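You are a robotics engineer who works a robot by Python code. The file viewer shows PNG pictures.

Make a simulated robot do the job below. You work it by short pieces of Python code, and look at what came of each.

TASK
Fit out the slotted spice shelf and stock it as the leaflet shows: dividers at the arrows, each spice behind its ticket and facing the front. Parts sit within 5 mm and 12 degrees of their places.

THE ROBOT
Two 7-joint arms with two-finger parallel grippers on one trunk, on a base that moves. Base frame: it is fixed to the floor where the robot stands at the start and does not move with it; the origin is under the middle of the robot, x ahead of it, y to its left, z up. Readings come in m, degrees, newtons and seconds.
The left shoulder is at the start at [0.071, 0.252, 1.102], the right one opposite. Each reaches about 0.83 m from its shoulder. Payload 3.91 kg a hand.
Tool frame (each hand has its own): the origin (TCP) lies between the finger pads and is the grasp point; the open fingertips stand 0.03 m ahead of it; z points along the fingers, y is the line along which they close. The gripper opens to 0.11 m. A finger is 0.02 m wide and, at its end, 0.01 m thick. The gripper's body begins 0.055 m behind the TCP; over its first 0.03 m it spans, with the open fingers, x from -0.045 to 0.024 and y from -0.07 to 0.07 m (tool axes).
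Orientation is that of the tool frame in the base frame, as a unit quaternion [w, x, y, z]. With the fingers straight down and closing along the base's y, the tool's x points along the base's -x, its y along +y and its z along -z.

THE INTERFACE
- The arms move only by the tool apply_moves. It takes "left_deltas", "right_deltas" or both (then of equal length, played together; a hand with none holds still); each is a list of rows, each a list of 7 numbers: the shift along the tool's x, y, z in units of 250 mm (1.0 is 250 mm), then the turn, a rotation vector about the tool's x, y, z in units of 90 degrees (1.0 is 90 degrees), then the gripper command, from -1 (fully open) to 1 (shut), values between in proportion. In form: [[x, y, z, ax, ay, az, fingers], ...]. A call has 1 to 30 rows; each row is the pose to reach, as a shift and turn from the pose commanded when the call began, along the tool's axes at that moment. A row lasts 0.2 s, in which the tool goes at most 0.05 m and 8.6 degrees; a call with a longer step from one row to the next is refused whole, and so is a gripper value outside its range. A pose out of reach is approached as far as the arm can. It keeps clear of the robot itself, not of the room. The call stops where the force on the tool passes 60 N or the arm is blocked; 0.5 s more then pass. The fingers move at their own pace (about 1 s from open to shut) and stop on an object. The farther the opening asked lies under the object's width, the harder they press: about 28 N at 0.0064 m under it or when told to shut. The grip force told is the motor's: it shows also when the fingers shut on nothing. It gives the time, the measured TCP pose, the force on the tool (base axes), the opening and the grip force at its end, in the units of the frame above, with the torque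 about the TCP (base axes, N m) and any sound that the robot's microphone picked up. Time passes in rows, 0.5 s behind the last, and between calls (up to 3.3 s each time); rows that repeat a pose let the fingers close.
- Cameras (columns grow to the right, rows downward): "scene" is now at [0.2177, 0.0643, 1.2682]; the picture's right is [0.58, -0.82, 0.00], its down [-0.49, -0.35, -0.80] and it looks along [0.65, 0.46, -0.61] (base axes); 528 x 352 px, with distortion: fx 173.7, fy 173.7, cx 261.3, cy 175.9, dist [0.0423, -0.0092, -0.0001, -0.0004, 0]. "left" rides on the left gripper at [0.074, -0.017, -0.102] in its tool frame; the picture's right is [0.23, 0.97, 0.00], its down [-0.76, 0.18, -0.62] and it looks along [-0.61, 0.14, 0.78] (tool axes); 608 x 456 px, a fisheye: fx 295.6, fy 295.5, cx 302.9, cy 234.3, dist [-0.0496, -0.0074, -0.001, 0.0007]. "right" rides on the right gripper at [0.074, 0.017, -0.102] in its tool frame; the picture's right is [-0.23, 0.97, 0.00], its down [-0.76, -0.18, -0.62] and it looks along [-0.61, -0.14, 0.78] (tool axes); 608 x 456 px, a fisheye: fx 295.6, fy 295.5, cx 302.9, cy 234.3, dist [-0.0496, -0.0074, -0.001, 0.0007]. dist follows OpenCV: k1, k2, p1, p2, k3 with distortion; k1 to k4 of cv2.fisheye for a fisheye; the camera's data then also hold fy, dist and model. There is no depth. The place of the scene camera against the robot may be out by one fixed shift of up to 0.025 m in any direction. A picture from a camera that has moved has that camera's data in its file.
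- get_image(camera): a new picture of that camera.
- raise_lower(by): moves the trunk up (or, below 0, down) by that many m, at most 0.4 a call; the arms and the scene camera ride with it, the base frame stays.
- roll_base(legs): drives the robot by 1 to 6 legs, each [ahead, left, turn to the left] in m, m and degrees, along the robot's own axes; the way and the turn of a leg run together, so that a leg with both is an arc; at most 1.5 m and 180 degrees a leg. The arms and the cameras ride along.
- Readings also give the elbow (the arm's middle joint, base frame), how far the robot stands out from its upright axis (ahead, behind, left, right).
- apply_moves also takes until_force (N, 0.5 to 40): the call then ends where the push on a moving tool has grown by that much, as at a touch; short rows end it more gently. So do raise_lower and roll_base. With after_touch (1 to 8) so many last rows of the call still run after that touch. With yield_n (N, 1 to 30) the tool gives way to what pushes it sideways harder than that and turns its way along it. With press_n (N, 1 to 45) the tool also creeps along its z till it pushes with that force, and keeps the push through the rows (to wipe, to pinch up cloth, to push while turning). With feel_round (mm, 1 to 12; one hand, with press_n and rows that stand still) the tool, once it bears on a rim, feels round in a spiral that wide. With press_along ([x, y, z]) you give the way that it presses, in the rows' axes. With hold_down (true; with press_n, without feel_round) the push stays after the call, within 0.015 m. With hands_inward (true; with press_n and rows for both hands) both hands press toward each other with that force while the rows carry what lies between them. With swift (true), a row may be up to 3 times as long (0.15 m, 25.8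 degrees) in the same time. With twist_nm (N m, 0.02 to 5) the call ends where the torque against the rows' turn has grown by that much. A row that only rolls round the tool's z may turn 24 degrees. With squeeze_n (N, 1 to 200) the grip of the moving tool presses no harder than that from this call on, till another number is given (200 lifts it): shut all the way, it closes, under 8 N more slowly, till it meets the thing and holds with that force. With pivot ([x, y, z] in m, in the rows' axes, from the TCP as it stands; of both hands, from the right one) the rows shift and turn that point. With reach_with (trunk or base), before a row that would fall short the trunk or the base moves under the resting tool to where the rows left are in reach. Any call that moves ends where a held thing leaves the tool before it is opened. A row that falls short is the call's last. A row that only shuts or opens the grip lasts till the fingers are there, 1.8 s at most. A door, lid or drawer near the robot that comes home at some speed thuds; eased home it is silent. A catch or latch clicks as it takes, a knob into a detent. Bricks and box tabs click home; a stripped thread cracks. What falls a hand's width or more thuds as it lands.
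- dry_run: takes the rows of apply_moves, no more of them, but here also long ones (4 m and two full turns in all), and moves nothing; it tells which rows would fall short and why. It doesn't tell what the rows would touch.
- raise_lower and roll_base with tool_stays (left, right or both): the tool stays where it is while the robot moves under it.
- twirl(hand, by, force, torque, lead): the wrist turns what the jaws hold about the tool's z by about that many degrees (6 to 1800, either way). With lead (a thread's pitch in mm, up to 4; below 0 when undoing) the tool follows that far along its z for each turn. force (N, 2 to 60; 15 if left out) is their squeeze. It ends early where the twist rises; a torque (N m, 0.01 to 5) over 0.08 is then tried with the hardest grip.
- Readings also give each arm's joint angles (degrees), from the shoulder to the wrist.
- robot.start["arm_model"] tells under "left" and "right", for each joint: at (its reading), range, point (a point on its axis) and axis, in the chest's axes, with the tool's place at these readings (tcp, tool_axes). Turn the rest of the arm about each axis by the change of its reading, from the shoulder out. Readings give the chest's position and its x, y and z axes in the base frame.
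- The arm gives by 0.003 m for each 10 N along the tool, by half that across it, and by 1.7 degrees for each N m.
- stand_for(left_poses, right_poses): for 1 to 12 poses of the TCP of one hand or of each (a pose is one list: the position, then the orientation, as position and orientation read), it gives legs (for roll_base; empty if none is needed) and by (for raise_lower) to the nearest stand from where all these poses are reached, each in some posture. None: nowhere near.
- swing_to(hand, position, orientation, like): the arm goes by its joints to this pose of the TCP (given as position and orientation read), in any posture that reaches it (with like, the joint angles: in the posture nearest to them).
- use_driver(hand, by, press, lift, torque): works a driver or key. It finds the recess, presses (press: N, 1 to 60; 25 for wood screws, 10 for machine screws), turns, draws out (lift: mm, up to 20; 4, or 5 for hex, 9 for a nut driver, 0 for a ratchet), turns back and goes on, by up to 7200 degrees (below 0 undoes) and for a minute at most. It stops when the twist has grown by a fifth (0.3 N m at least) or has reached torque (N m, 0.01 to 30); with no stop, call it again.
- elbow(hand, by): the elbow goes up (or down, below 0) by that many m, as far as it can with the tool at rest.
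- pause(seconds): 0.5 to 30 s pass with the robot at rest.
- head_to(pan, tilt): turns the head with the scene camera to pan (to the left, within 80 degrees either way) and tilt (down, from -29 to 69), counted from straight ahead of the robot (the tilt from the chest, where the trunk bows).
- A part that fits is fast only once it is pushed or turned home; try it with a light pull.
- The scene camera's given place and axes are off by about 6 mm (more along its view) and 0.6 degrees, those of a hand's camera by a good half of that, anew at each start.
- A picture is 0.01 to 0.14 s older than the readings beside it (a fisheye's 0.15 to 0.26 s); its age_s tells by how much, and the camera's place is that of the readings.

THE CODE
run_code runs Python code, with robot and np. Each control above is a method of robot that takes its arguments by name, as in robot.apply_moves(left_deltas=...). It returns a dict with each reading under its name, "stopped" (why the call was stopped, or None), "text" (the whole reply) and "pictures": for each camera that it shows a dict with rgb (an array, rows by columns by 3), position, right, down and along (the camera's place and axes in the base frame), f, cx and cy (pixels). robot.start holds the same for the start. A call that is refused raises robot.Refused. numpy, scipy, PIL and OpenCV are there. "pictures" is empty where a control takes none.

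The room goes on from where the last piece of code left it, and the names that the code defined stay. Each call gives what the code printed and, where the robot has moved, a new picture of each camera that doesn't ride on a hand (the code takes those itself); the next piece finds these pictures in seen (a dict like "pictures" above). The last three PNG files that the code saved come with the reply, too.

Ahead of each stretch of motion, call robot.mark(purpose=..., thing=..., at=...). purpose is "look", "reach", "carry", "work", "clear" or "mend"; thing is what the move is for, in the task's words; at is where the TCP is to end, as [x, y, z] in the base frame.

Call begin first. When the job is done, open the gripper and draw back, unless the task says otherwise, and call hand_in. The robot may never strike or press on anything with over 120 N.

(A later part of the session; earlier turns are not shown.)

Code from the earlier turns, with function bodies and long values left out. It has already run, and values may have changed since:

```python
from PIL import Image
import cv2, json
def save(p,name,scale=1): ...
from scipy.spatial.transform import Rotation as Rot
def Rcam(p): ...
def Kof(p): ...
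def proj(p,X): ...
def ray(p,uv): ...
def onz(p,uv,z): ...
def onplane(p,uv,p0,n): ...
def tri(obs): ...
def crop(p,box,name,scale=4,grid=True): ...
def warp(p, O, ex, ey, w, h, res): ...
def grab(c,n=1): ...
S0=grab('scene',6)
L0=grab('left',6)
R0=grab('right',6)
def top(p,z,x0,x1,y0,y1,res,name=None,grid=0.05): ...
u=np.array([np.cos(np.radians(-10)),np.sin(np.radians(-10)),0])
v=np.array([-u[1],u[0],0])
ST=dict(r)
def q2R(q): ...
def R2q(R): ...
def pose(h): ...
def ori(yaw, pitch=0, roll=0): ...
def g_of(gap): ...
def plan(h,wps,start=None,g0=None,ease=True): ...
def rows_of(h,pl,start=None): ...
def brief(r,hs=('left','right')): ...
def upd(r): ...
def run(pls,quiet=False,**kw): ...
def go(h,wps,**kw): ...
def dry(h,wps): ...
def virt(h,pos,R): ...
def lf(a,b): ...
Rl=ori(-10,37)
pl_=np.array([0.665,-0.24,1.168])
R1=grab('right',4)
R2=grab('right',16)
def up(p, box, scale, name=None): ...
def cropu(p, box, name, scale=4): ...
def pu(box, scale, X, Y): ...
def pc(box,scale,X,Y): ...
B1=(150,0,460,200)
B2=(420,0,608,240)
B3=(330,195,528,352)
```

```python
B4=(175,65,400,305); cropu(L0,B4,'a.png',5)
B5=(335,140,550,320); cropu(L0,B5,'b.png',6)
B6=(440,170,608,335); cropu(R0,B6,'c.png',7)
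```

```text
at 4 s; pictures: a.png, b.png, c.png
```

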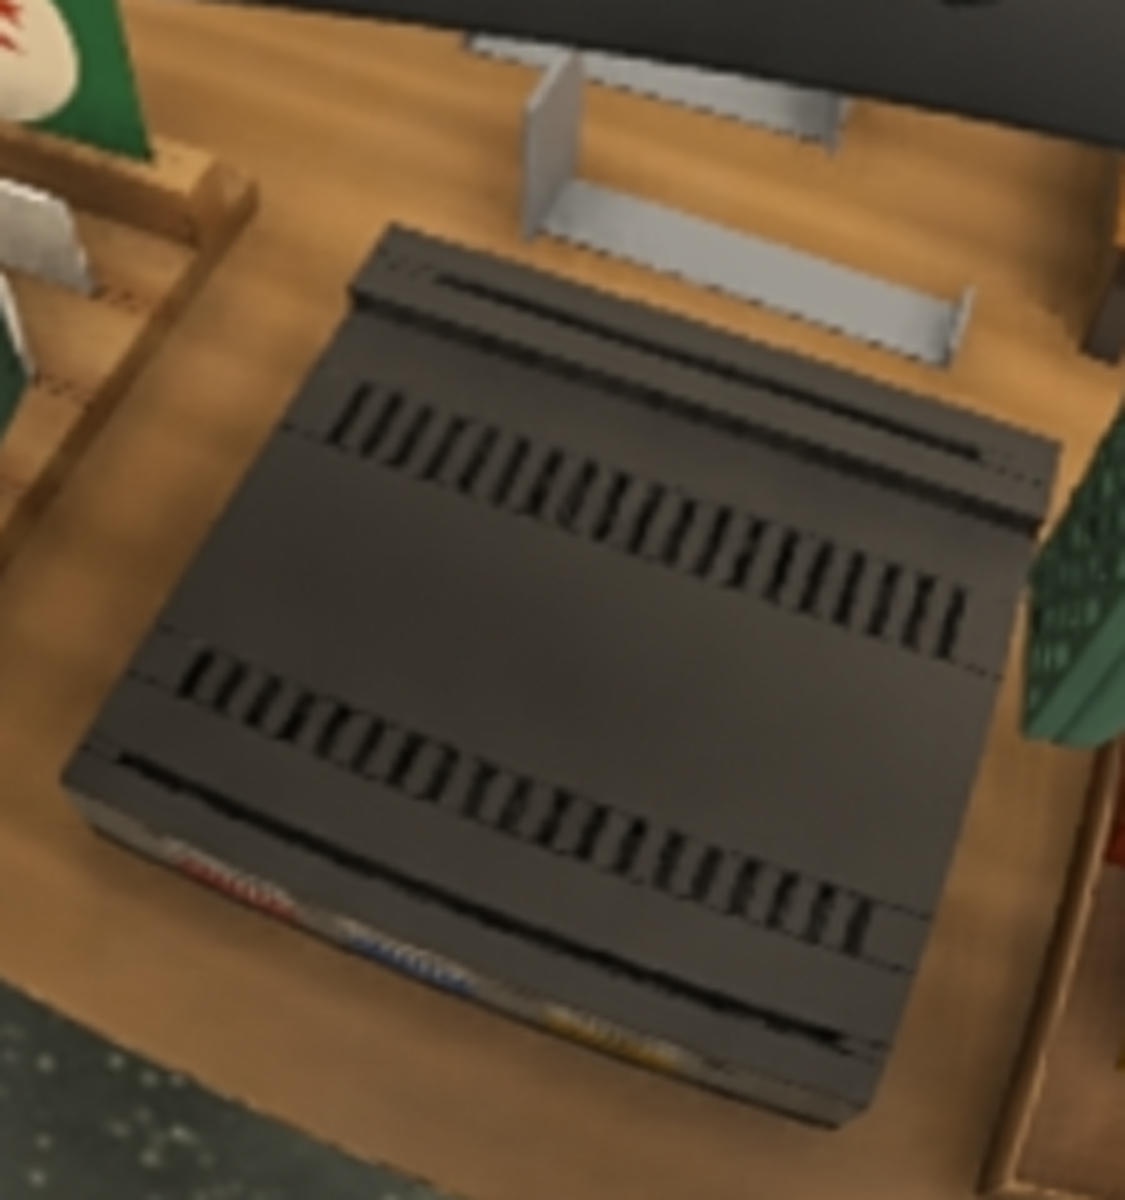

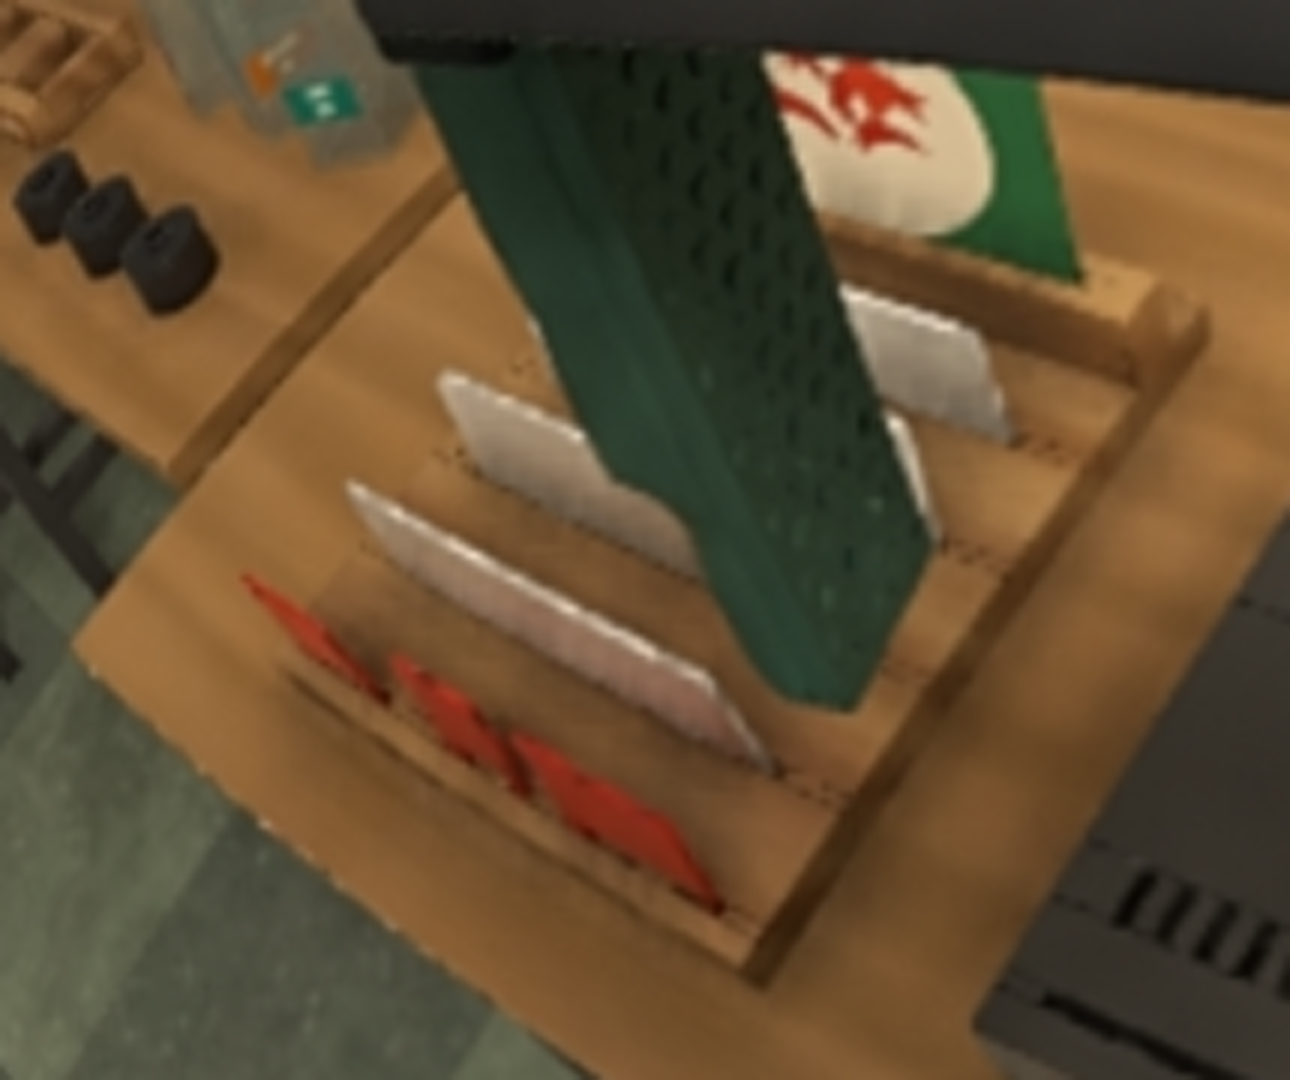

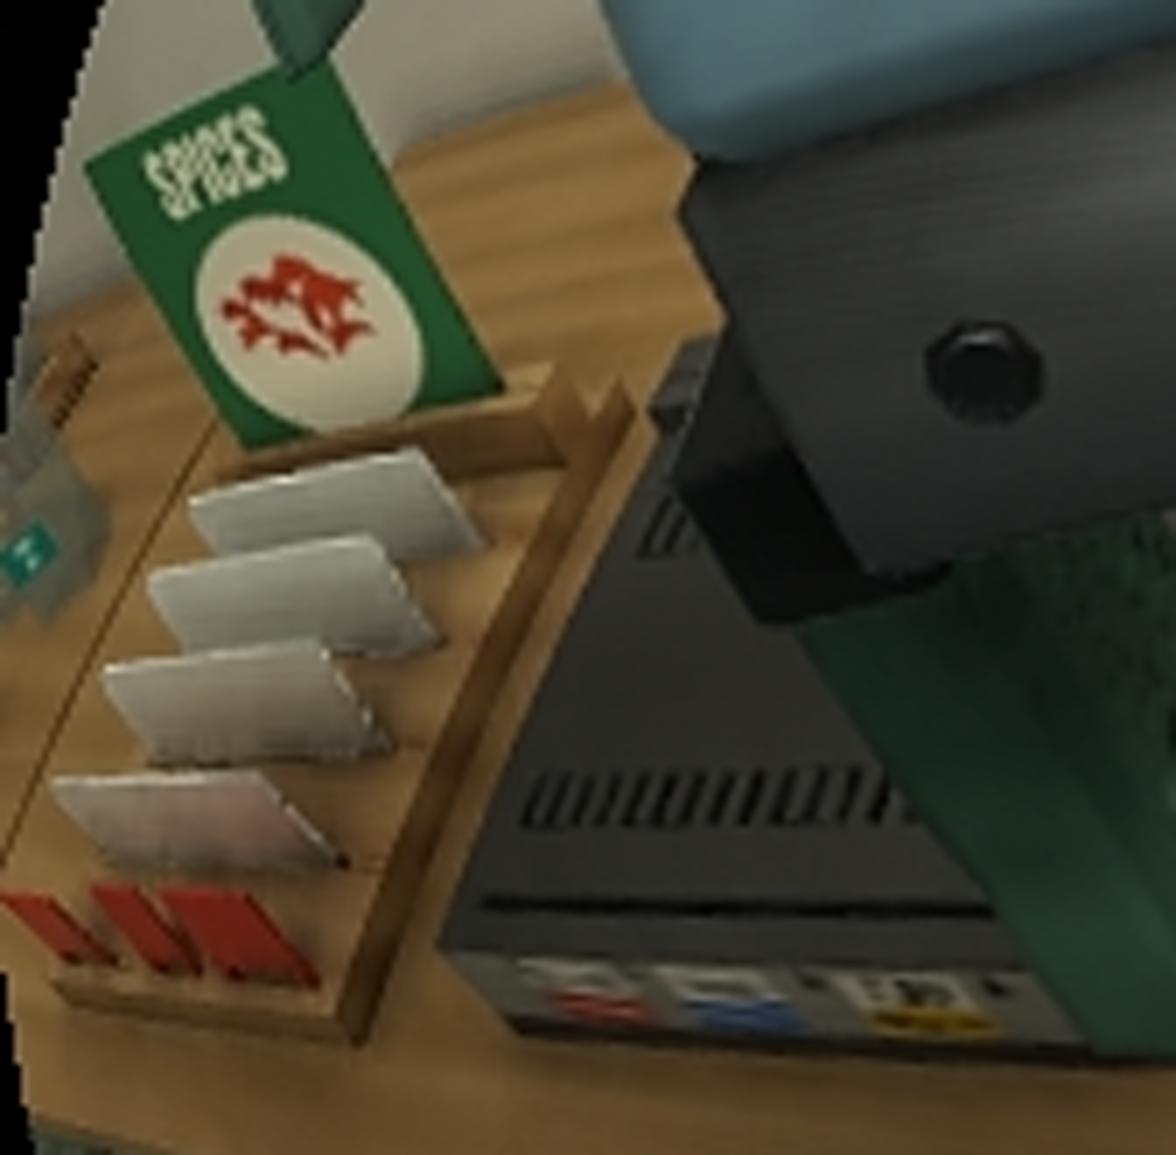

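```python
from scipy.optimize import least_squares
VIEWS={'S0':('scene',S0),'L0':('left',L0),'R0':('right',R0),'R1':('right',R1),'R2':('right',R2)}
OBS=[]
def add(view,f,box,scale,d):
    for k,(X,Y) in d.items(): OBS.append((k,view,f(box,scale,X,Y)))
add('L0',pc,(20,40,220,220),6,{'bA_FR':(320,283),'bA_FL':(456,293),'bA_BL':(445,538),'bA_BR':(305,520),'bB_FR':(415,628),'bB_FL':(565,680),'bB_BL':(548,887),'bB_BR':(403,832),
 'bC_FR':(198,578),'bC_FL':(305,568),'bC_BL':(340,778),'bC_BR':(228,773),'yA_FR':(592,365),'yA_FL':(757,405),'yA_BL':(720,608),'yA_BR':(557,557),
 'yB_F':(288,195),'yB_B':(215,415),'yB_R':(188,260),'yC_FR':(115,598),'yC_BR':(130,742),'rA_FR':(703,655),'rA_FL':(835,688),'rA_BL':(808,852),'rA_BR':(682,815),
 'rB_FR':(597,835),'rB_BR':(588,940),'rC_FL':(397,805),'rC_BL':(390,914),'rC_BR':(286,862),'tray_FR':(328,64),'bA_FLb':(742,184),'yA_FLb':(942,307)})
add('R1',pu,B1,5,{'bA_FL':(447,855),'bA_FR':(682,822),'bA_BR':(633,568),'bA_BL':(402,600),'bB_FL':(226,492),'bB_FR':(434,495),'bB_BR':(442,273),'bB_BL':(247,280),
 'bC_FL':(628,508),'bC_FR':(841,431),'bC_BR':(744,232),'bC_BL':(546,298),'yA_FL':(155,775),'yA_FR':(355,788),'yA_BR':(358,595),'yA_BL':(166,588),
 'yB_L':(786,708),'yB_F':(925,870),'yB_R':(1110,745),'yB_B':(966,590),'yC_FL':(920,368),'yC_FR':(1114,315),'yC_BR':(1044,174),'yC_BL':(862,218),
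 'rA_FL':(93,535),'rA_FR':(228,537),'rA_BL':(108,380),'rB_BL':(190,224),'rB_BR':(347,217),'rB_FL':(175,330),'rC_BL':(617,142),'rC_BR':(792,140),'rC_FR':(792,256),'rC_FL':(611,255),
 'tray_FR':(1197,907),'bA_FLb':(565,922),'bA_FRb':(735,895),'yA_FLb':(312,855)})
add('S0',pc,B3,7,{'bA_FL':(750,735),'bA_FR':(1074,917),'bA_BR':(1048,673),'bA_BL':(760,523),'bB_FL':(577,338),'bB_FR':(815,467),'bB_BR':(850,332),'bB_BL':(630,220),
 'bC_FL':(1040,627),'bC_FR':(1355,755),'bC_BR':(1250,522),'bC_BL':(978,420),'yA_FL':(342,475),'yA_FR':(556,624),'yA_BR':(611,488),'yA_BL':(405,362),'yB_L':(1118,932),
 'yC_BL':(1330,617),'rA_FL':(295,290),'rA_FR':(443,366),'rA_BR':(490,273),'rA_BL':(350,203),'rB_FL':(420,217),'rB_BL':(460,155),'rC_BL':(960,365),'bA_FLb':(458,915),'bA_FRb':(678,1080),'yA_FLb':(212,637)})
add('R1',pu,B2,5,{'rail_BL':(288,436),'rail_BR':(768,447),'rail_FL':(272,502),'rail_FR':(757,533),'sh_FR':(718,1133),'sh_FRb':(797,1153),'sgnR':(175,436),'p1_top_F':(352,294),'p1_bot_F':(441,408),'p2_top_F':(600,100),'p2_bot_F':(673,226),'lip1_B':(770,308)})
BS=(180,100,370,280)
add('S0',pc,BS,6,{'rail_BL':(682,425),'rail_BR':(1094,637),'rail_FL':(649,451),'rail_FR':(1069,668),'sh_FL':(408,625),'sh_FLb':(409,688),'sh_FRb':(820,1036),'sgnR':(559,369),'sgnTL':(366,66),'sgnTR':(574,139),
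 'd1_TL':(176,342),'d2_TL':(238,317),'d3_TL':(294,294),'d4_TL':(339,277),'d1_TR':(347,483),'d2_TR':(406,415),'d3_TR':(461,387),'d4_TR':(508,365),'f1_TL':(100,362),'f2_TL':(178,412),'f3_TL':(232,453),'f3_TR':(300,500),'f2_TR':(214,437),'rack_FRb':(303,610),'p2_top_F':(1012,388),'p2_bot_F':(984,480),'lip1_B':(1061,568),'p1_top_F':(779,384)})
add('L0',pu,B4,5,{'rail_BL':(392,222),'rail_BR':(1061,443),'rail_FL':(349,290),'sh_FL':(61,781),'sh_FR':(868,1108),'sh_FRb':(836,1130),'sh_FLb':(98,835),'sgnR':(153,161),'p1_top_F':(526,100),'p1_bot_F':(528,240),'p2_bot_F':(833,152),'lip1_B':(972,287)})
add('L0',pu,B5,6,{'d1_TL':(347,484),'d2_TL':(440,372),'d1_TR':(710,678),'d4_TR':(975,325),'f1_TL':(241,574),'f2_TL':(391,652),'f3_TL':(508,731),'f3_TR':(668,818),'rack_FRb':(762,991),'tab_FL':(74,648)})
add('R0',pu,B6,7,{'sh_FL':(439,946),'sh_FLb':(520,1034),'sgnR':(506,390),'sgnTL':(82,163),'d1_TL':(50,780),'d2_TL':(102,667),'d3_TL':(147,573),'d4_TL':(190,499),'d1_TR':(260,768),'d2_TR':(322,640),'d3_TR':(372,533),'d4_TR':(416,448),'f2_TL':(90,885),'f3_TL':(162,888),'f3_TR':(248,893),'f2_TR':(135,887),'rack_FRb':(359,1047)})
OBS.append(('tab_FL','S0',(430/2.5-.3,408/2.5-.3)))
CAL={'scene':np.zeros(6),'left':np.zeros(6),'right':np.zeros(6)}; SHIFT=np.zeros(3)
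def corr(p,cam,c=None,shift=None,dv=None):
    c=CAL[cam] if c is None else c
    if dv is not None: c=c+dv
    M=Rcam(p); U,_,Vt=np.linalg.svd(M); M=U@Vt; q=dict(p)
    pos=np.array(p['position'])+M@c[:3]
    if cam=='scene': pos=pos+(SHIFT if shift is None else shift)
    M2=M@Rot.from_rotvec(c[3:]).as_matrix()
    q.update(position=pos,right=M2[:,0],down=M2[:,1],along=M2[:,2]); return q
PT={}
def bundle(verbose=True):
    global SHIFT
    names=sorted({o[0] for o in OBS}); names=[n for n in names if len({o[1] for o in OBS if o[0]==n})>=2]
    idx={n:i for i,n in enumerate(names)}; vs=[v_ for v_ in VIEWS if any(o[1]==v_ for o in OBS)]
    X0=np.array([tri([(corr(VIEWS[o[1]][1],VIEWS[o[1]][0]),o[2]) for o in OBS if o[0]==n])[0] for n in names])
    by={v_:([idx[o[0]] for o in OBS if o[1]==v_ and o[0] in idx],np.array([o[2] for o in OBS if o[1]==v_ and o[0] in idx])) for v_ in vs}
    cams=['scene','left','right']; nv=len(vs)
    def res(x,split=False):
        C={c:x[6*i:6*i+6] for i,c in enumerate(cams)}; sh=x[18:21]; dv=x[21:21+6*nv].reshape(-1,6); X=x[21+6*nv:].reshape(-1,3); out=[]; sp={}
        for j,v_ in enumerate(vs):
            cam,p=VIEWS[v_]; e=proj(corr(p,cam,C[cam],sh,dv[j]),X[by[v_][0]])-by[v_][1]; sp[v_]=e; out.append(e.ravel()/0.5)
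        if split: return sp
        out+= [C['scene'][:3]/0.005,C['scene'][3:]/0.008,sh/0.012]
        for c in cams[1:]: out+=[C[c][:3]/0.003,C[c][3:]/0.005]
        out+=[dv[:,:3].ravel()/0.0005,dv[:,3:].ravel()/0.0015]
        return np.concatenate(out)
    x0=np.r_[CAL['scene'],CAL['left'],CAL['right'],SHIFT,np.zeros(6*nv),X0.ravel()]
    s=least_squares(res,x0,loss='soft_l1',f_scale=2,x_scale=0.003); x=s.x
    for i,c in enumerate(cams): CAL[c]=x[6*i:6*i+6].copy()
    SHIFT=x[18:21].copy()
    for n,X in zip(names,x[21+6*nv:].reshape(-1,3)): PT[n]=X
    sp=res(x,True)
    for c in cams: print(c,CAL[c][:3]*1000,np.degrees(CAL[c][3:]))
    print('shift',SHIFT*1000)
    for v_ in vs:
        e=np.linalg.norm(sp[v_],axis=1); print(v_,'rms %.2f'%np.sqrt((e**2).mean()),[(names[i],round(a,1)) for i,a in zip(by[v_][0],e) if a>1.3])
bundle()
for k,X in PT.items(): print(k,X,' a,b=',np.round([X@u,X@v],4))
```

```text
scene [ 0.6982  1.1543 -2.727 ] [ 0.2856  0.197  -0.3987]
left [-0.7006  1.219   5.8515] [-0.0414  0.1227  0.3082]
right [-0.0893 -0.1713 -4.4162] [ 0.1881  0.0146 -0.2209]
shift [-12.0778 -14.7326   3.9689]
S0 rms 0.75 [('rail_FR', np.float64(1.3)), ('d1_TR', np.float64(4.6))]
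L0 rms 0.34 []
R0 rms 0.29 []
R1 rms 0.27 []
bA_BL [ 0.5077 -0.1165  0.9576]  a,b= [ 0.5202 -0.0266]
bA_BR [ 0.503  -0.1661  0.9582]  a,b= [ 0.5242 -0.0763]
bA_FL [ 0.4481 -0.1121  0.9567]  a,b= [ 0.4608 -0.0326]
bA_FLb [ 0.4489 -0.1113  0.8177]  a,b= [ 0.4614 -0.0317]
bA_FR [ 0.4436 -0.1595  0.9592]  a,b= [ 0.4646 -0.08  ]
bA_FRb [ 0.4446 -0.1605  0.8185]  a,b= [ 0.4657 -0.0809]
bB_BL [ 0.6002 -0.092   0.9578]  a,b= [0.6071 0.0137]
bB_BR [ 0.5899 -0.1411  0.9578]  a,b= [ 0.6054 -0.0365]
bB_FL [ 0.5426 -0.0801  0.9572]  a,b= [0.5482 0.0153]
bB_FR [ 0.5315 -0.1283  0.9583]  a,b= [ 0.5457 -0.0341]
bC_BL [ 0.5759 -0.1644  0.9577]  a,b= [ 0.5956 -0.0619]
bC_BR [ 0.5791 -0.2138  0.9579]  a,b= [ 0.6075 -0.11  ]
bC_FL [ 0.5178 -0.1687  0.9559]  a,b= [ 0.5393 -0.0763]
bC_FR [ 0.5214 -0.2182  0.9564]  a,b= [ 0.5514 -0.1243]
d1_TL [0.5975 0.5936 0.8938]  a,b= [0.4853 0.6883]
d1_TR [0.5673 0.4126 0.8915]  a,b= [0.487  0.5049]
d2_TL [0.6533 0.5878 0.8914]  a,b= [0.5413 0.6923]
d2_TR [0.6357 0.4194 0.88  ]  a,b= [0.5532 0.5235]
d3_TL [0.7068 0.5861 0.8884]  a,b= [0.5943 0.6999]
d3_TR [0.678  0.4053 0.8854]  a,b= [0.5973 0.5169]
d4_TL [0.7486 0.5784 0.887 ]  a,b= [0.6368 0.6996]
d4_TR [0.711  0.3897 0.892 ]  a,b= [0.6325 0.5073]
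f1_TL [0.5558 0.6266 0.886 ]  a,b= [0.4385 0.7136]
f2_TL [0.5488 0.5409 0.8819]  a,b= [0.4465 0.628 ]
f2_TR [0.544  0.5028 0.8797]  a,b= [0.4484 0.5897]
f3_TL [0.5366 0.4781 0.8824]  a,b= [0.4454 0.564 ]
f3_TR [0.5264 0.4119 0.8813]  a,b= [0.4469 0.497 ]
lip1_B [0.8008 0.0344 0.8304]  a,b= [0.7827 0.1729]
p1_bot_F [0.7938 0.2244 0.8185]  a,b= [0.7428 0.3588]
p1_top_F [0.7965 0.2275 0.8949]  a,b= [0.7449 0.3624]
p2_bot_F [0.8806 0.0983 0.8178]  a,b= [0.8502 0.2497]
p2_top_F [0.8841 0.1021 0.8934]  a,b= [0.8529 0.2541]
rA_BL [ 0.6076 -0.0338  0.9134]  a,b= [0.6043 0.0722]
rA_BR [ 0.6023 -0.0743  0.9128]  a,b= [0.606  0.0314]
rA_FL [ 0.5599 -0.0251  0.9117]  a,b= [0.5558 0.0725]
rA_FR [ 0.5537 -0.0648  0.9126]  a,b= [0.5566 0.0323]
rB_BL [ 0.6584 -0.0628  0.9118]  a,b= [0.6593 0.0525]
rB_BR [ 0.6475 -0.112   0.9131]  a,b= [0.6572 0.0021]
rB_FL [ 0.6237 -0.0546  0.9081]  a,b= [0.6237 0.0545]
rC_BL [ 0.6513 -0.1943  0.9123]  a,b= [ 0.6752 -0.0782]
rC_BR [ 0.6384 -0.243   0.91  ]  a,b= [ 0.6709 -0.1285]
rC_FL [ 0.6128 -0.1831  0.9126]  a,b= [ 0.6352 -0.0739]
rack_FRb [0.5046 0.3953 0.8204]  a,b= [0.4283 0.4769]
rail_BL [0.7358 0.2657 0.8797]  a,b= [0.6784 0.3894]
rail_BR [0.6912 0.0107 0.8764]  a,b= [0.6789 0.1305]
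rail_FL [0.7051 0.2736 0.874 ]  a,b= [0.6469 0.3919]
rail_FR [0.6579 0.0155 0.8757]  a,b= [0.6452 0.1295]
sgnR [0.7557 0.3728 0.8717]  a,b= [0.6795 0.4983]
sgnTL [0.7854 0.5678 1.0437]  a,b= [0.6749 0.6956]
sh_FL [0.5003 0.3089 0.8659]  a,b= [0.4391 0.391 ]
sh_FLb [0.4993 0.3084 0.8185]  a,b= [0.4381 0.3904]
sh_FR [0.4537 0.0537 0.8642]  a,b= [0.4374 0.1317]
sh_FRb [0.4546 0.0524 0.8166]  a,b= [0.4386 0.1306]
tab_FL [0.5216 0.7707 0.8324]  a,b= [0.3799 0.8496]
tray_FR [ 0.3912 -0.273   0.8415]  a,b= [ 0.4326 -0.2009]
yA_BL [ 0.5342 -0.051   0.9275]  a,b= [0.535  0.0425]
yA_BR [ 0.5235 -0.1003  0.9284]  a,b= [ 0.533  -0.0079]
yA_FL [ 0.4833 -0.0408  0.9283]  a,b= [0.483  0.0437]
yA_FLb [ 0.4848 -0.0414  0.8157]  a,b= [0.4846 0.0434]
yA_FR [ 0.4741 -0.0895  0.9275]  a,b= [ 0.4825 -0.0058]
yB_B [ 0.4844 -0.2349  0.9284]  a,b= [ 0.5179 -0.1472]
yB_F [ 0.4227 -0.2027  0.9281]  a,b= [ 0.4515 -0.1262]
yB_L [ 0.4704 -0.1877  0.9283]  a,b= [ 0.4959 -0.1032]
yB_R [ 0.4362 -0.2503  0.9268]  a,b= [ 0.473  -0.1707]
yC_BL [ 0.5933 -0.2488  0.9272]  a,b= [ 0.6275 -0.142 ]
yC_BR [ 0.5898 -0.2993  0.928 ]  a,b= [ 0.6328 -0.1924]
yC_FR [ 0.5414 -0.2978  0.9272]  a,b= [ 0.5849 -0.1993]
at 4 s; pictures: none, as the robot has not moved
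```

```python
def T(a,b,z): return a*u+b*v+np.array([0,0,z])
def AB(X): X=np.array(X); return np.stack([X@u,X@v,X[...,2]],-1)
def PS(a,b,z,yaw,pitch=0,roll=0): return T(a,b,z).tolist()+R2q(ori(yaw-10,pitch,roll))
def sf(**k):
    r=robot.stand_for(**k); print(r['text'])
sf(left_poses=[PS(0.88,0.252,0.89,0)])
sf(right_poses=[PS(0.88,0.252,0.89,0)])
sf(left_poses=[PS(0.677,0.6,1.03,-90),PS(0.66,0.26,1.1,-90),PS(0.446,0.69,0.88,-90),PS(0.46,0.2,0.92,-90),PS(0.55,0.2,0.92,0),PS(0.77,0.36,0.89,0)],
   right_poses=[PS(0.66,-0.29,0.89,90),PS(0.49,-0.15,0.92,90),PS(0.49,0.35,0.95,0),PS(0.6,0.35,0.95,0)])
sf(left_poses=[PS(0.677,0.6,1.03,-90),PS(0.66,0.26,1.1,-90),PS(0.446,0.69,0.88,-90),PS(0.46,0.2,0.92,-90),PS(0.55,0.2,0.92,0),PS(0.77,0.36,0.89,0)],
   right_poses=[PS(0.88,0.252,0.89,0),PS(0.66,-0.29,0.89,90),PS(0.49,-0.15,0.92,90),PS(0.49,0.35,0.95,0),PS(0.6,0.35,0.95,0)])
print(ST['stands out'])
```

```text
legs: [[0.3, 0.0, 0.0], [0.0, 0.0, -15.0]]
by: 0.0
legs: [[0.3, 0.225, 0.0], [0.0, 0.0, 15.0]]
by: 0.0
legs: [[0.3, 0.225, 0.0]]
by: 0.1
legs: [[0.3, 0.225, 0.0]]
by: 0.1
[0.701, 0.302, 0.487, 0.486]
at 4 s; pictures: scene
```

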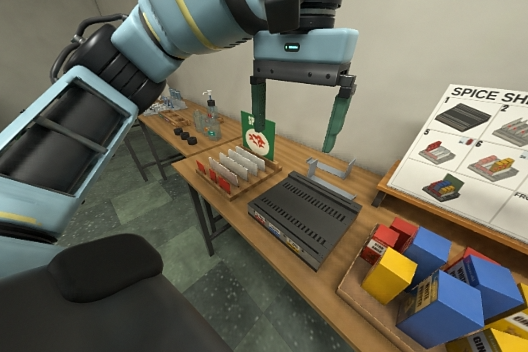

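```python
AM=robot.start['arm_model']
def fk(h,q):
    m=AM[h]; R=np.eye(3); t=np.zeros(3); pts=[]; axs=[]
    for i in range(7):
        ax=np.array(m['axis'][i],float); ax/=np.linalg.norm(ax); pt=np.array(m['point'][i])
        pts.append(R@pt+t); axs.append(R@ax)
        Ri=Rot.from_rotvec(ax*np.radians(q[i]-m['at'][i])).as_matrix()
        t=R@(pt-Ri@pt)+t; R=R@Ri
    return R@np.array(m['tcp'])+t, R@np.array(m['tool_axes']).T, np.array(pts), np.array(axs)
def chest(): return np.array(ST['chest position']),np.array(ST['chest axes']).T
cp,cR=chest(); p_,R_,pts,axs=fk('right',ST['right_joint angles']); print(cp+cR@p_,ST['right_position'],cp+cR@pts[3],ST['right_elbow'])
def ik(h,pos,R,ch=None,q0=None,seeds=6):
    cp,cR=chest() if ch is None else ch
    pt=cR.T@(np.array(pos)-cp); Rt=cR.T@R.as_matrix(); rg=np.array(AM[h]['range']); mid=rg.mean(1); half=(rg[:,1]-rg[:,0])/2
    rs=np.random.RandomState(0); best=None
    for k in range(seeds):
        q=np.array(ST[h+'_joint angles'] if q0 is None else q0,float)
        if k>0: q=np.clip(q+rs.randn(7)*[25,20,25,15,30,15,90],rg[:,0]+2,rg[:,1]-2)
        for it in range(80):
            p,Rr,pts,axs=fk(h,q); e=np.r_[pt-p,0.3*Rot.from_matrix(Rt@Rr.T).as_rotvec()]
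            J=np.vstack([np.cross(axs,p-pts).T,0.3*axs.T]); Ji=J.T@np.linalg.inv(J@J.T+1e-4*np.eye(6))
            x=(q-mid)/half; gr=-x**7*0.3
            dq=Ji@e+(np.eye(7)-Ji@J)@gr*(it<65); dq*=min(1,0.3/max(1e-9,np.abs(dq).max()))
            q=np.clip(q+np.degrees(dq),rg[:,0],rg[:,1])
        p,Rr,pts,axs=fk(h,q); err=np.linalg.norm(np.r_[pt-p,0.3*Rot.from_matrix(Rt@Rr.T).as_rotvec()])
        mg=np.min(np.minimum(q-rg[:,0],rg[:,1]-q)); sc=(err>0.002)*(1000+err*1e3)-mg
        if best is None or sc<best[0]: best=(sc,q,err,mg,cp+cR@pts[3])
    return best[1:]
def stand(a0,b0,dz=0,head=-10):
    Rz=Rot.from_euler('z',head,degrees=True).as_matrix(); return T(a0,b0,0)+Rz@np.array([0.053,0,1.111+dz]),Rz@np.array(robot.start['chest axes']).T
tests=[('left',0.487,0.6,0.89,90,0),('left',0.636,0.6,0.89,90,0),('left',0.446,0.69,0.885,90,0),('left',0.677,0.6,1.09,90,0),('left',0.66,0.26,1.1,90,0),('left',0.452,0.2,0.91,90,0),('left',0.55,0.18,0.92,0,0),('left',0.55,0.18,0.92,180,0),('left',0.55,0.36,0.92,0,0),
('left',0.77,0.36,0.89,180,0),('left',0.87,0.252,0.885,0,25),('left',0.62,0.27,0.935,90,25),('right',0.87,0.252,0.885,-180,-30),('right',0.66,-0.29,0.89,-90,0),('right',0.62,0.34,0.94,-90,0),('right',0.62,0.34,0.96,-180,0),('right',0.48,0.34,0.96,0,0),('right',0.48,0.27,1.08,0,0),('right',0.58,0.05,0.92,0,0),('right',0.49,-0.05,1.1,-90,0)]
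for s_ in[(0.14,0.22,0),(0.14,0.22,0.1)]:
    print(s_)
    for h,a,b,z,yw,pt in tests:
        q,e,mg,el=ik(h,T(a,b,z),ori(yw-10,pt),stand(*s_),seeds=3); print(h,a,b,z,yw,pt,np.round(q),'err %.3f margin %.0f'%(e,mg),np.round(AB(el),2))
```

```text
[ 0.6644 -0.2387  1.1675] [0.6654, -0.2381, 1.1672] [ 0.3382 -0.4171  1.214 ] [0.3363, -0.418, 1.214]
(0.14, 0.22, 0)
left 0.487 0.6 0.89 90 0 [107.  87. -81. 134. -93.  87. -43.] err 0.000 margin 10 [0.26 0.8  1.1 ]
left 0.636 0.6 0.89 90 0 [119.  66. -93. 103. -91.  87. -52.] err 0.000 margin 28 [0.37 0.76 1.1 ]
left 0.446 0.69 0.885 90 0 [ 93. 105. -73. 131. -91.  79. -63.] err 0.000 margin 13 [0.16 0.8  1.13]
left 0.677 0.6 1.09 90 0 [147.  54. -99.  84. -75. 104. -60.] err 0.000 margin 11 [0.41 0.72 1.2 ]
left 0.66 0.26 1.1 90 0 [146.  14. -95.  79. -65.  96. -25.] err 0.000 margin 19 [0.51 0.52 1.24]
left 0.452 0.2 0.91 90 0 [128.   8. -97. 122. -86.  81.  23.] err 0.000 margin 22 [0.54 0.49 1.15]
left 0.55 0.18 0.92 0 0 [128.   8. -97. 102. -83.  82. -86.] err 0.000 margin 31 [0.54 0.49 1.15]
left 0.55 0.18 0.92 180 0 [128.   8. -97. 102. -83.  82.  94.] err 0.000 margin 31 [0.54 0.49 1.15]
left 0.55 0.36 0.92 0 0 [127.  39. -97. 123. -86.  85. -97.] err 0.000 margin 21 [0.48 0.66 1.13]
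left 0.77 0.36 0.89 180 0 [122.  20. -98.  65. -85.  84.  45.] err 0.000 margin 31 [0.53 0.56 1.11]
left 0.87 0.252 0.885 0 25 [ 118.   -1.  -97.   41. -104.   66. -133.] err 0.000 margin 22 [0.54 0.43 1.09]
left 0.62 0.27 0.935 90 25 [ 138.    5. -112.   89.  -75.   96.  -12.] err 0.000 margin 19 [0.53 0.47 1.2 ]
right 0.87 0.252 0.885 -180 -30 [ 116.  -12.  -95.   30. -110.   63.   48.] err 0.000 margin 11 [0.53 0.07 1.08]
right 0.66 -0.29 0.89 -90 0 [117.  70. -91.  83. -90.  87. -76.] err 0.000 margin 28 [ 0.35 -0.33  1.1 ]
right 0.62 0.34 0.94 -90 0 [128.  -8. -96.  72. -79.  86. -11.] err 0.000 margin 15 [0.53 0.04 1.15]
right 0.62 0.34 0.96 -180 0 [131.  -8. -96.  71. -77.  87.  78.] err 0.000 margin 15 [0.53 0.05 1.16]
right 0.48 0.34 0.96 0 0 [133.  -7. -93.  99. -77.  84. -75.] err 0.000 margin 16 [0.53 0.04 1.18]
right 0.48 0.27 1.08 0 0 [145.   6. -84. 105. -63.  92. -79.] err 0.000 margin 23 [ 0.51 -0.04  1.25]
right 0.58 0.05 0.92 0 0 [ 127.   43.  -97.  119.  -86.   86. -105.] err 0.000 margin 25 [ 0.47 -0.24  1.13]
right 0.49 -0.05 1.1 -90 0 [148.  63. -83. 127. -59. 106. -20.] err 0.000 margin 9 [ 0.37 -0.31  1.19]
(0.14, 0.22, 0.1)
left 0.487 0.6 0.89 90 0 [  91.   84.  -85.  130. -108.   74.  -42.] err 0.000 margin 14 [0.27 0.8  1.17]
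left 0.636 0.6 0.89 90 0 [104.  63. -90.  99. -99.  77. -53.] err 0.000 margin 38 [0.38 0.76 1.15]
left 0.446 0.69 0.885 90 0 [  85.   98.  -84.  126. -104.   64.  -59.] err 0.000 margin 18 [0.2  0.81 1.21]
left 0.677 0.6 1.09 90 0 [134.  59. -97.  91. -82.  95. -57.] err 0.000 margin 20 [0.4  0.74 1.25]
left 0.66 0.26 1.1 90 0 [136.  17. -97.  87. -74.  89. -20.] err 0.000 margin 26 [0.53 0.54 1.29]
left 0.452 0.2 0.91 90 0 [ 115.    8. -105.  119. -102.   79.   23.] err 0.000 margin 25 [0.54 0.49 1.16]
left 0.55 0.18 0.92 0 0 [ 115.    7. -101.  100.  -96.   79.  -86.] err 0.000 margin 30 [0.54 0.48 1.17]
left 0.55 0.18 0.92 180 0 [ 115.    7. -101.  100.  -96.   79.   94.] err 0.000 margin 30 [0.54 0.48 1.17]
left 0.55 0.36 0.92 0 0 [ 113.   39. -100.  121. -101.   81.  -97.] err 0.000 margin 23 [0.49 0.66 1.17]
left 0.77 0.36 0.89 180 0 [110.  18. -96.  60. -94.  78.  43.] err 0.000 margin 37 [0.53 0.55 1.14]
left 0.87 0.252 0.885 0 25 [ 108.   -7.  -98.   27. -107.   57. -138.] err 0.000 margin 16 [0.53 0.4  1.13]
left 0.62 0.27 0.935 90 25 [ 125.    4. -113.   87.  -87.   93.   -9.] err 0.000 margin 22 [0.54 0.47 1.22]
right 0.87 0.252 0.885 -180 -30 [ 106.  -18. -100.   17. -110.   53.   45.] err 0.010 margin 5 [0.51 0.1  1.12]
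right 0.66 -0.29 0.89 -90 0 [103.  67. -88.  79. -94.  76. -77.] err 0.000 margin 39 [ 0.36 -0.33  1.16]
right 0.62 0.34 0.94 -90 0 [115.  -9. -98.  70. -92.  82. -11.] err 0.000 margin 14 [0.53 0.05 1.17]
right 0.62 0.34 0.96 -180 0 [118.  -8. -97.  71. -89.  83.  80.] err 0.000 margin 15 [0.54 0.05 1.19]
right 0.48 0.34 0.96 0 0 [120.  -7. -99.  99. -91.  81. -74.] err 0.000 margin 16 [0.54 0.04 1.2 ]
right 0.48 0.27 1.08 0 0 [136.   5. -91. 111. -75.  84. -75.] err 0.000 margin 28 [ 0.53 -0.03  1.29]
right 0.58 0.05 0.92 0 0 [ 113.   42.  -99.  116. -100.   81. -105.] err 0.000 margin 28 [ 0.47 -0.23  1.17]
right 0.49 -0.05 1.1 -90 0 [136.  67. -88. 136. -74.  97. -20.] err 0.000 margin 8 [ 0.36 -0.33  1.25]
at 4 s; pictures: none, as the robot has not moved
```

```python
def rel(a,b,z,a0,b0): return [a-a0,b-b0,z]
for a0 in (0.12,0.15):
    b0=0.22; print('a0',a0)
    dry('left',[dict(p=rel(0.446,0.6,1.0,a0,b0),R=ori(90)),dict(p=rel(0.446,0.6,0.88,a0,b0)),dict(p=rel(0.446,0.6,0.99,a0,b0)),dict(p=rel(0.452,0.21,0.99,a0,b0)),dict(p=rel(0.452,0.21,0.9,a0,b0))])
    dry('left',[dict(p=rel(0.48,0.25,1.1,a0,b0),R=ori(0)),dict(p=rel(0.48,0.25,0.95,a0,b0))])
    dry('right',[dict(p=rel(0.49,-0.05,1.1,a0,b0),R=ori(-90)),dict(p=rel(0.48,0.1,1.1,a0,b0),R=ori(0)),dict(p=rel(0.48,0.2,0.95,a0,b0))])
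```

```text
a0 0.12
27 rows: every row is in reach
9 rows: every row is in reach
26 rows: every row is in reach
a0 0.15
27 rows: left hand would fall short: row 17, 18, 19, 20, 21, 22, 23, 24, 25, 26, 27 (row 17: joint 4 at its end (1 is at the shoulder); short by 0.018 m and 0.0 degrees; another posture of the arm reaches the last pose; with reach_with the robot looks for a place from which the rows are in reach)
9 rows: every row is in reach
26 rows: every row is in reach
at 4 s; pictures: scene
```

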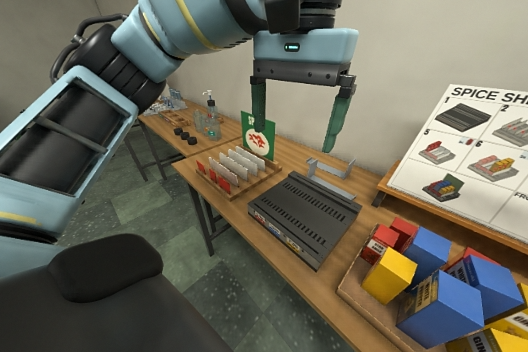

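```python
def C(name): return corr(VIEWS[name][1],VIEWS[name][0])
def front(p,a,b0,b1,z0,z1,res,grid=0.01,lab=2):
    im=warp(p,T(a,b1,z1),-v,[0,0,-1],b1-b0,z1-z0,res).copy()
    for k in range(int(np.ceil(b0/grid)),int(b1/grid)+1):
        j=int(round((b1-k*grid)/res)); cv2.line(im,(j,0),(j,8),(255,255,0),1)
        if k%lab==0: cv2.putText(im,'%d'%round(k*grid*1000),(j-12,20),0,0.38,(255,255,0),1)
    for k in range(int(np.ceil(z0/grid)),int(z1/grid)+1):
        i=int(round((z1-k*grid)/res)); cv2.line(im,(0,i),(8,i),(255,255,0),1)
        if k%lab==0: cv2.putText(im,'%d'%round(k*grid*1000),(10,i+4),0,0.38,(255,255,0),1)
    return im
def topT(p,z,a0,a1,b0,b1,res,grid=0.01,lab=2,gain=1):
    im=warp(p,T(a1,b1,z),-v,-u,b1-b0,a1-a0,res).copy()
    if gain!=1: im=np.clip(im.astype(float)*gain,0,255).astype(np.uint8)
    for k in range(int(np.ceil(b0/grid)),int(np.floor(b1/grid))+1):
        j=int(round((b1-k*grid)/res)); cv2.line(im,(j,0),(j,8),(255,255,0),1)
        if k%lab==0: cv2.putText(im,'%d'%round(k*grid*1000),(j-12,20),0,0.38,(255,255,0),1)
    for k in range(int(np.ceil(a0/grid)),int(np.floor(a1/grid))+1):
        i=int(round((a1-k*grid)/res)); cv2.line(im,(0,i),(8,i),(255,255,0),1)
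        if k%lab==0: cv2.putText(im,'%d'%round(k*grid*1000),(10,i+4),0,0.38,(255,255,0),1)
    return im
def sv(im,name): Image.fromarray(im).save(name)
sv(np.vstack([front(C(n),0.4383,0.12,0.40,0.805,0.875,0.00025) for n in('S0','R0','L0')]),'a.png')
sv(topT(C('L0'),0.865,0.42,0.69,0.12,0.40,0.00025,gain=1.8),'b.png')
# leaflet
Bl=(0,0,608,326)
Xs=[]
for nm,(XY2,XY1) in {'FL':((863,644),(769,221)),'FR':((1002,596),(870,208)),'BR':((982,477),(862,115)),'BL':((838,517),(759,123))}.items():
    X,e=tri([(C('R2'),pu(Bl,2.4,*XY2)),(C('R1'),pu(Bl,2.4,*XY1))]); print(nm,AB(X),e); Xs.append(X)
Xs=np.array(Xs); c0=Xs.mean(0); ey=(Xs[0]+Xs[1]-Xs[2]-Xs[3]); ey-=v*(ey@v); ey/=np.linalg.norm(ey); print(ey)
FA=warp(C('R2'),c0+v*0.05-ey*0.05,-v,ey,0.1,0.1,0.0001); sv(FA,'c.png')
```

```text
FL [ 0.7938 -0.1714  0.9172] [array([ 0.1, -0.1]), array([-0.1,  0. ])]
FR [ 0.7893 -0.2464  0.9223] [array([ 0.4, -0.4]), array([-0.3,  0.2])]
BR [ 0.8207 -0.245   0.9836] [array([ 0.4, -0.7]), array([-0.4,  0.4])]
BL [ 0.8289 -0.1714  0.9795] [array([ 0.5, -0.4]), array([-0.3,  0.2])]
[-0.4666  0.0823 -0.8806]
at 4 s; pictures: a.png, b.png, c.png
```

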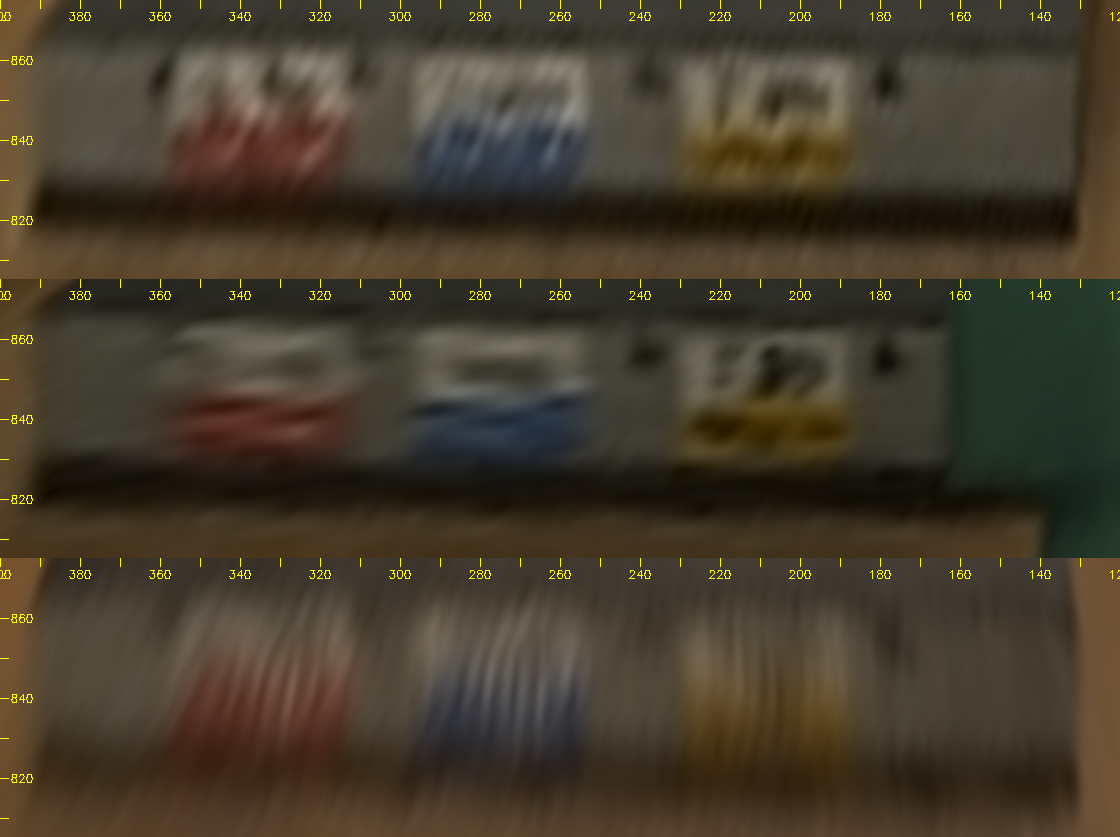

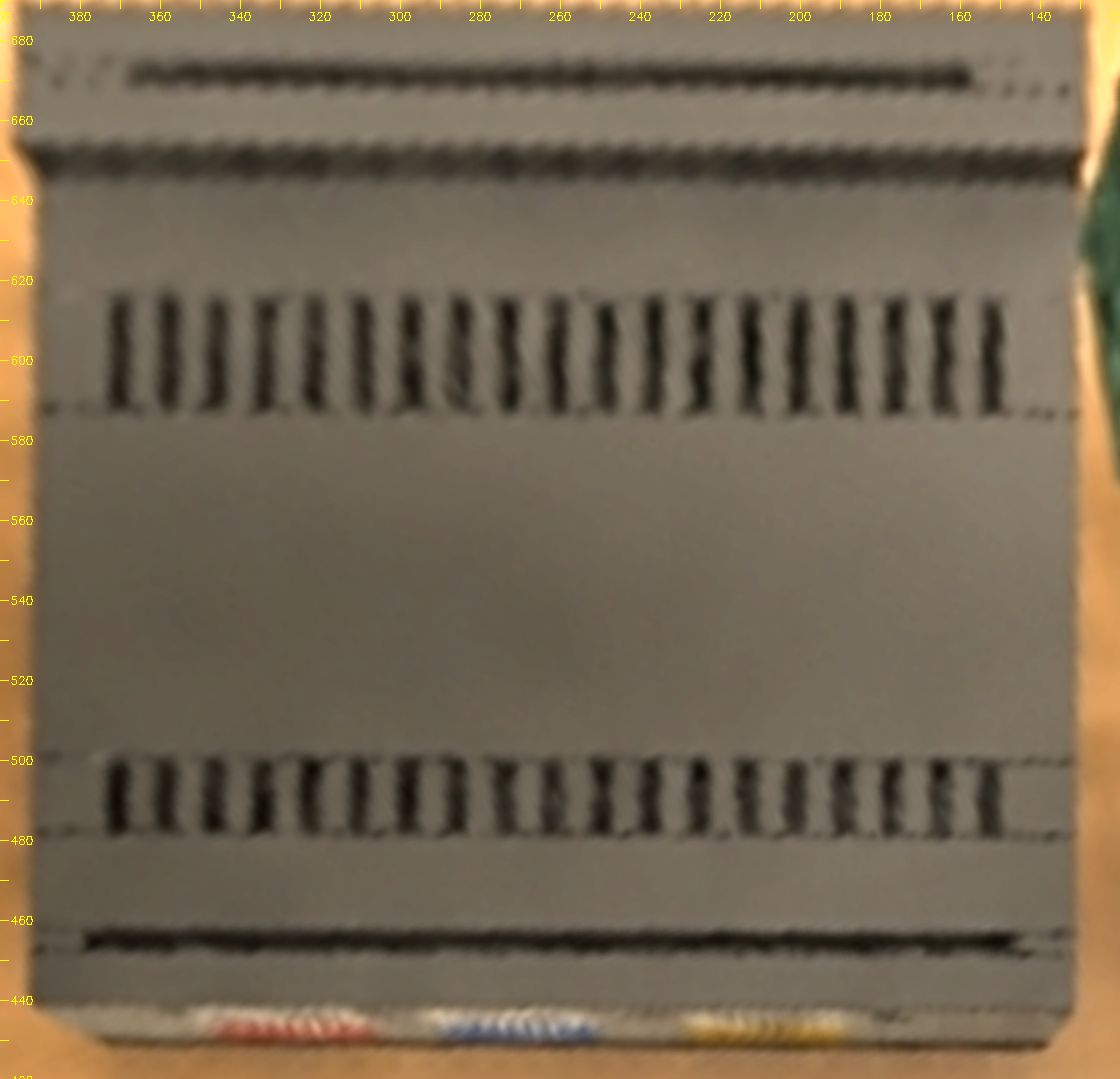

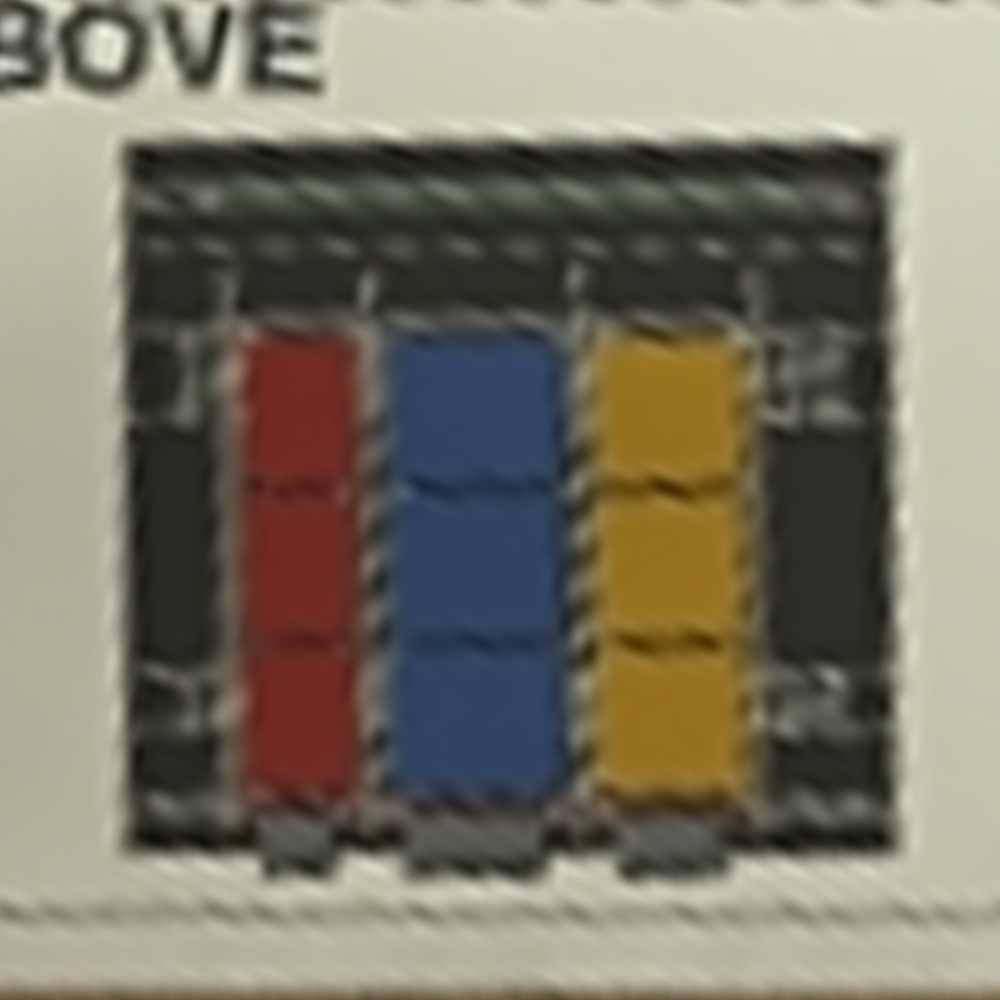

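```python
A0,B0=0.13,0.23
MASKR=np.zeros((456,608),np.uint8)
cv2.circle(MASKR,(303,234),300,255,-1)
for poly in ([(110,310),(128,298),(140,285),(175,230),(195,200),(210,200),(220,228),(190,298),(450,262),(402,190),(402,158),(422,158),(442,182),(500,245),(520,300),(608,456),(60,456)],):
    cv2.fillPoly(MASKR,[np.array(poly,np.int32)],0)
DT=cv2.distanceTransform(np.pad(MASKR,1),cv2.DIST_L2,3)[1:-1,1:-1]
ptsS=np.array([T(a,b,z) for a in (0.455,0.55,0.64) for b in(0.177,0.27,0.357) for z in(0.865,0.90)]+[T(0.438,0.18,0.84),T(0.438,0.36,0.84)])
res_=[]
for yaw in (0,15,30,45,60):
  for pit in (-10,0,10,20,30):
    for rol in (-50,-40,-30,-20,-10,0):
      for a in (0.46,0.5,0.54):
        R=ori(yaw-10,pit,rol); pos=T(a,0.0,1.03); p=virt('right',pos,R); uv=proj(p,ptsS)
        if (uv<0).any() or (uv[:,0]>607).any() or (uv[:,1]>455).any(): continue
        m=DT[uv[:,1].astype(int),uv[:,0].astype(int)].min()
        if m>5: res_.append((m,yaw,pit,rol,a,np.linalg.norm(p['position']-T(0.55,0.27,0.87)),AB(p['position'])))
res_.sort(key=lambda x:-x[0]); print(len(res_))
for x in res_[:60:3]:
    q,e,mg,el=ik('right',T(x[4],0,1.03),ori(x[1]-10,x[2],x[3]),stand(A0,B0),seeds=1); print(x[:5],round(x[5],3),x[6],np.round(q),round(e,3),round(mg))
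```

```text
64
(np.float32(43.8036), 15, 20, -50, 0.46) 0.447 [ 0.385  -0.09    1.0772] [ 108.   90.  -69.  137.  -44.   58. -166.] 0.0 6
(np.float32(38.200012), 15, 30, -40, 0.46) 0.441 [ 0.3697 -0.0792  1.069 ] [ 118.   93.  -75.  144.  -58.   54. -160.] 0.002 0
(np.float32(33.425003), 30, 10, -50, 0.54) 0.436 [ 0.4993 -0.1015  1.0931] [  79.   53.  -27.  111.  -56.   99. -156.] 0.0 16
(np.float32(27.695), 15, 10, -50, 0.46) 0.449 [ 0.3944 -0.0875  1.0931] [  92.   85.  -51.  134.  -44.   67. -156.] 0.0 10
(np.float32(25.567305), 45, 30, -40, 0.54) 0.435 [ 0.5014 -0.1138  1.069 ] [  71.   43.  -11.  115.  -66.  107. -172.] 0.003 0
(np.float32(21.965), 45, 30, -30, 0.54) 0.433 [ 0.4873 -0.1052  1.0758] [  75.   51.  -17.  120.  -70.  100. -172.] 0.0 0
(np.float32(21.01), 45, 20, -40, 0.5) 0.444 [ 0.4674 -0.1078  1.0871] [  75.   53.  -19.  120.  -59.  103. -165.] 0.0 7
(np.float32(20.055), 30, 30, -40, 0.54) 0.427 [ 0.4733 -0.0999  1.069 ] [  67.   51.   -9.  122.  -70.   94. -163.] 0.0 9
(np.float32(18.145), 15, 30, -50, 0.5) 0.429 [ 0.4185 -0.0918  1.0598] [  79.   87.  -41.  133.  -48.   54. -172.] 0.01 0
(np.float32(17.0636), 60, 30, -30, 0.54) 0.438 [ 0.5163 -0.1153  1.0758] [  75.   37.  -10.  114.  -70.  115. -172.] 0.04 0
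(np.float32(15.28), 0, -10, -50, 0.54) 0.425 [ 0.4807 -0.0676  1.1187] [  96.   71.  -54.  117.  -49.   75. -131.] 0.0 27
(np.float32(14.9008), 30, 20, -40, 0.54) 0.431 [ 0.4806 -0.0957  1.0871] [  77.   56.  -22.  118.  -65.   95. -159.] 0.0 13
(np.float32(13.37), 15, 20, -50, 0.54) 0.424 [ 0.465  -0.09    1.0772] [  65.   56.  -11.  122.  -66.   87. -151.] 0.0 21
(np.float32(12.415), 15, 0, -50, 0.54) 0.431 [ 0.4862 -0.0844  1.1071] [  85.   63.  -37.  114.  -53.   87. -143.] 0.0 28
(np.float32(9.9643), 30, 30, -30, 0.5) 0.432 [ 0.4219 -0.088   1.0758] [  80.   76.  -31.  135.  -65.   72. -163.] 0.0 9
(np.float32(9.5851), 0, 0, -50, 0.5) 0.431 [ 0.4262 -0.0676  1.1071] [  98.   81.  -56.  129.  -50.   65. -137.] 0.0 15
(np.float32(8.595), 0, 30, -50, 0.46) 0.432 [ 0.3576 -0.0676  1.0598] [ 126.  100.  -87.  144.  -60.   44. -155.] 0.036 0
(np.float32(6.8465), 45, 20, -30, 0.54) 0.435 [ 0.4941 -0.0984  1.0945] [  87.   55.  -32.  117.  -66.  100. -168.] 0.0 4
(np.float32(6.0179), 30, 20, -30, 0.54) 0.426 [ 0.4702 -0.0832  1.0945] [  89.   63.  -36.  123.  -68.   89. -157.] 0.0 15
(np.float32(5.73), 15, 20, -40, 0.54) 0.42 [ 0.4578 -0.077   1.0871] [  85.   70.  -36.  125.  -65.   75. -150.] 0.0 19
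at 4 s; pictures: none, as the robot has not moved
```

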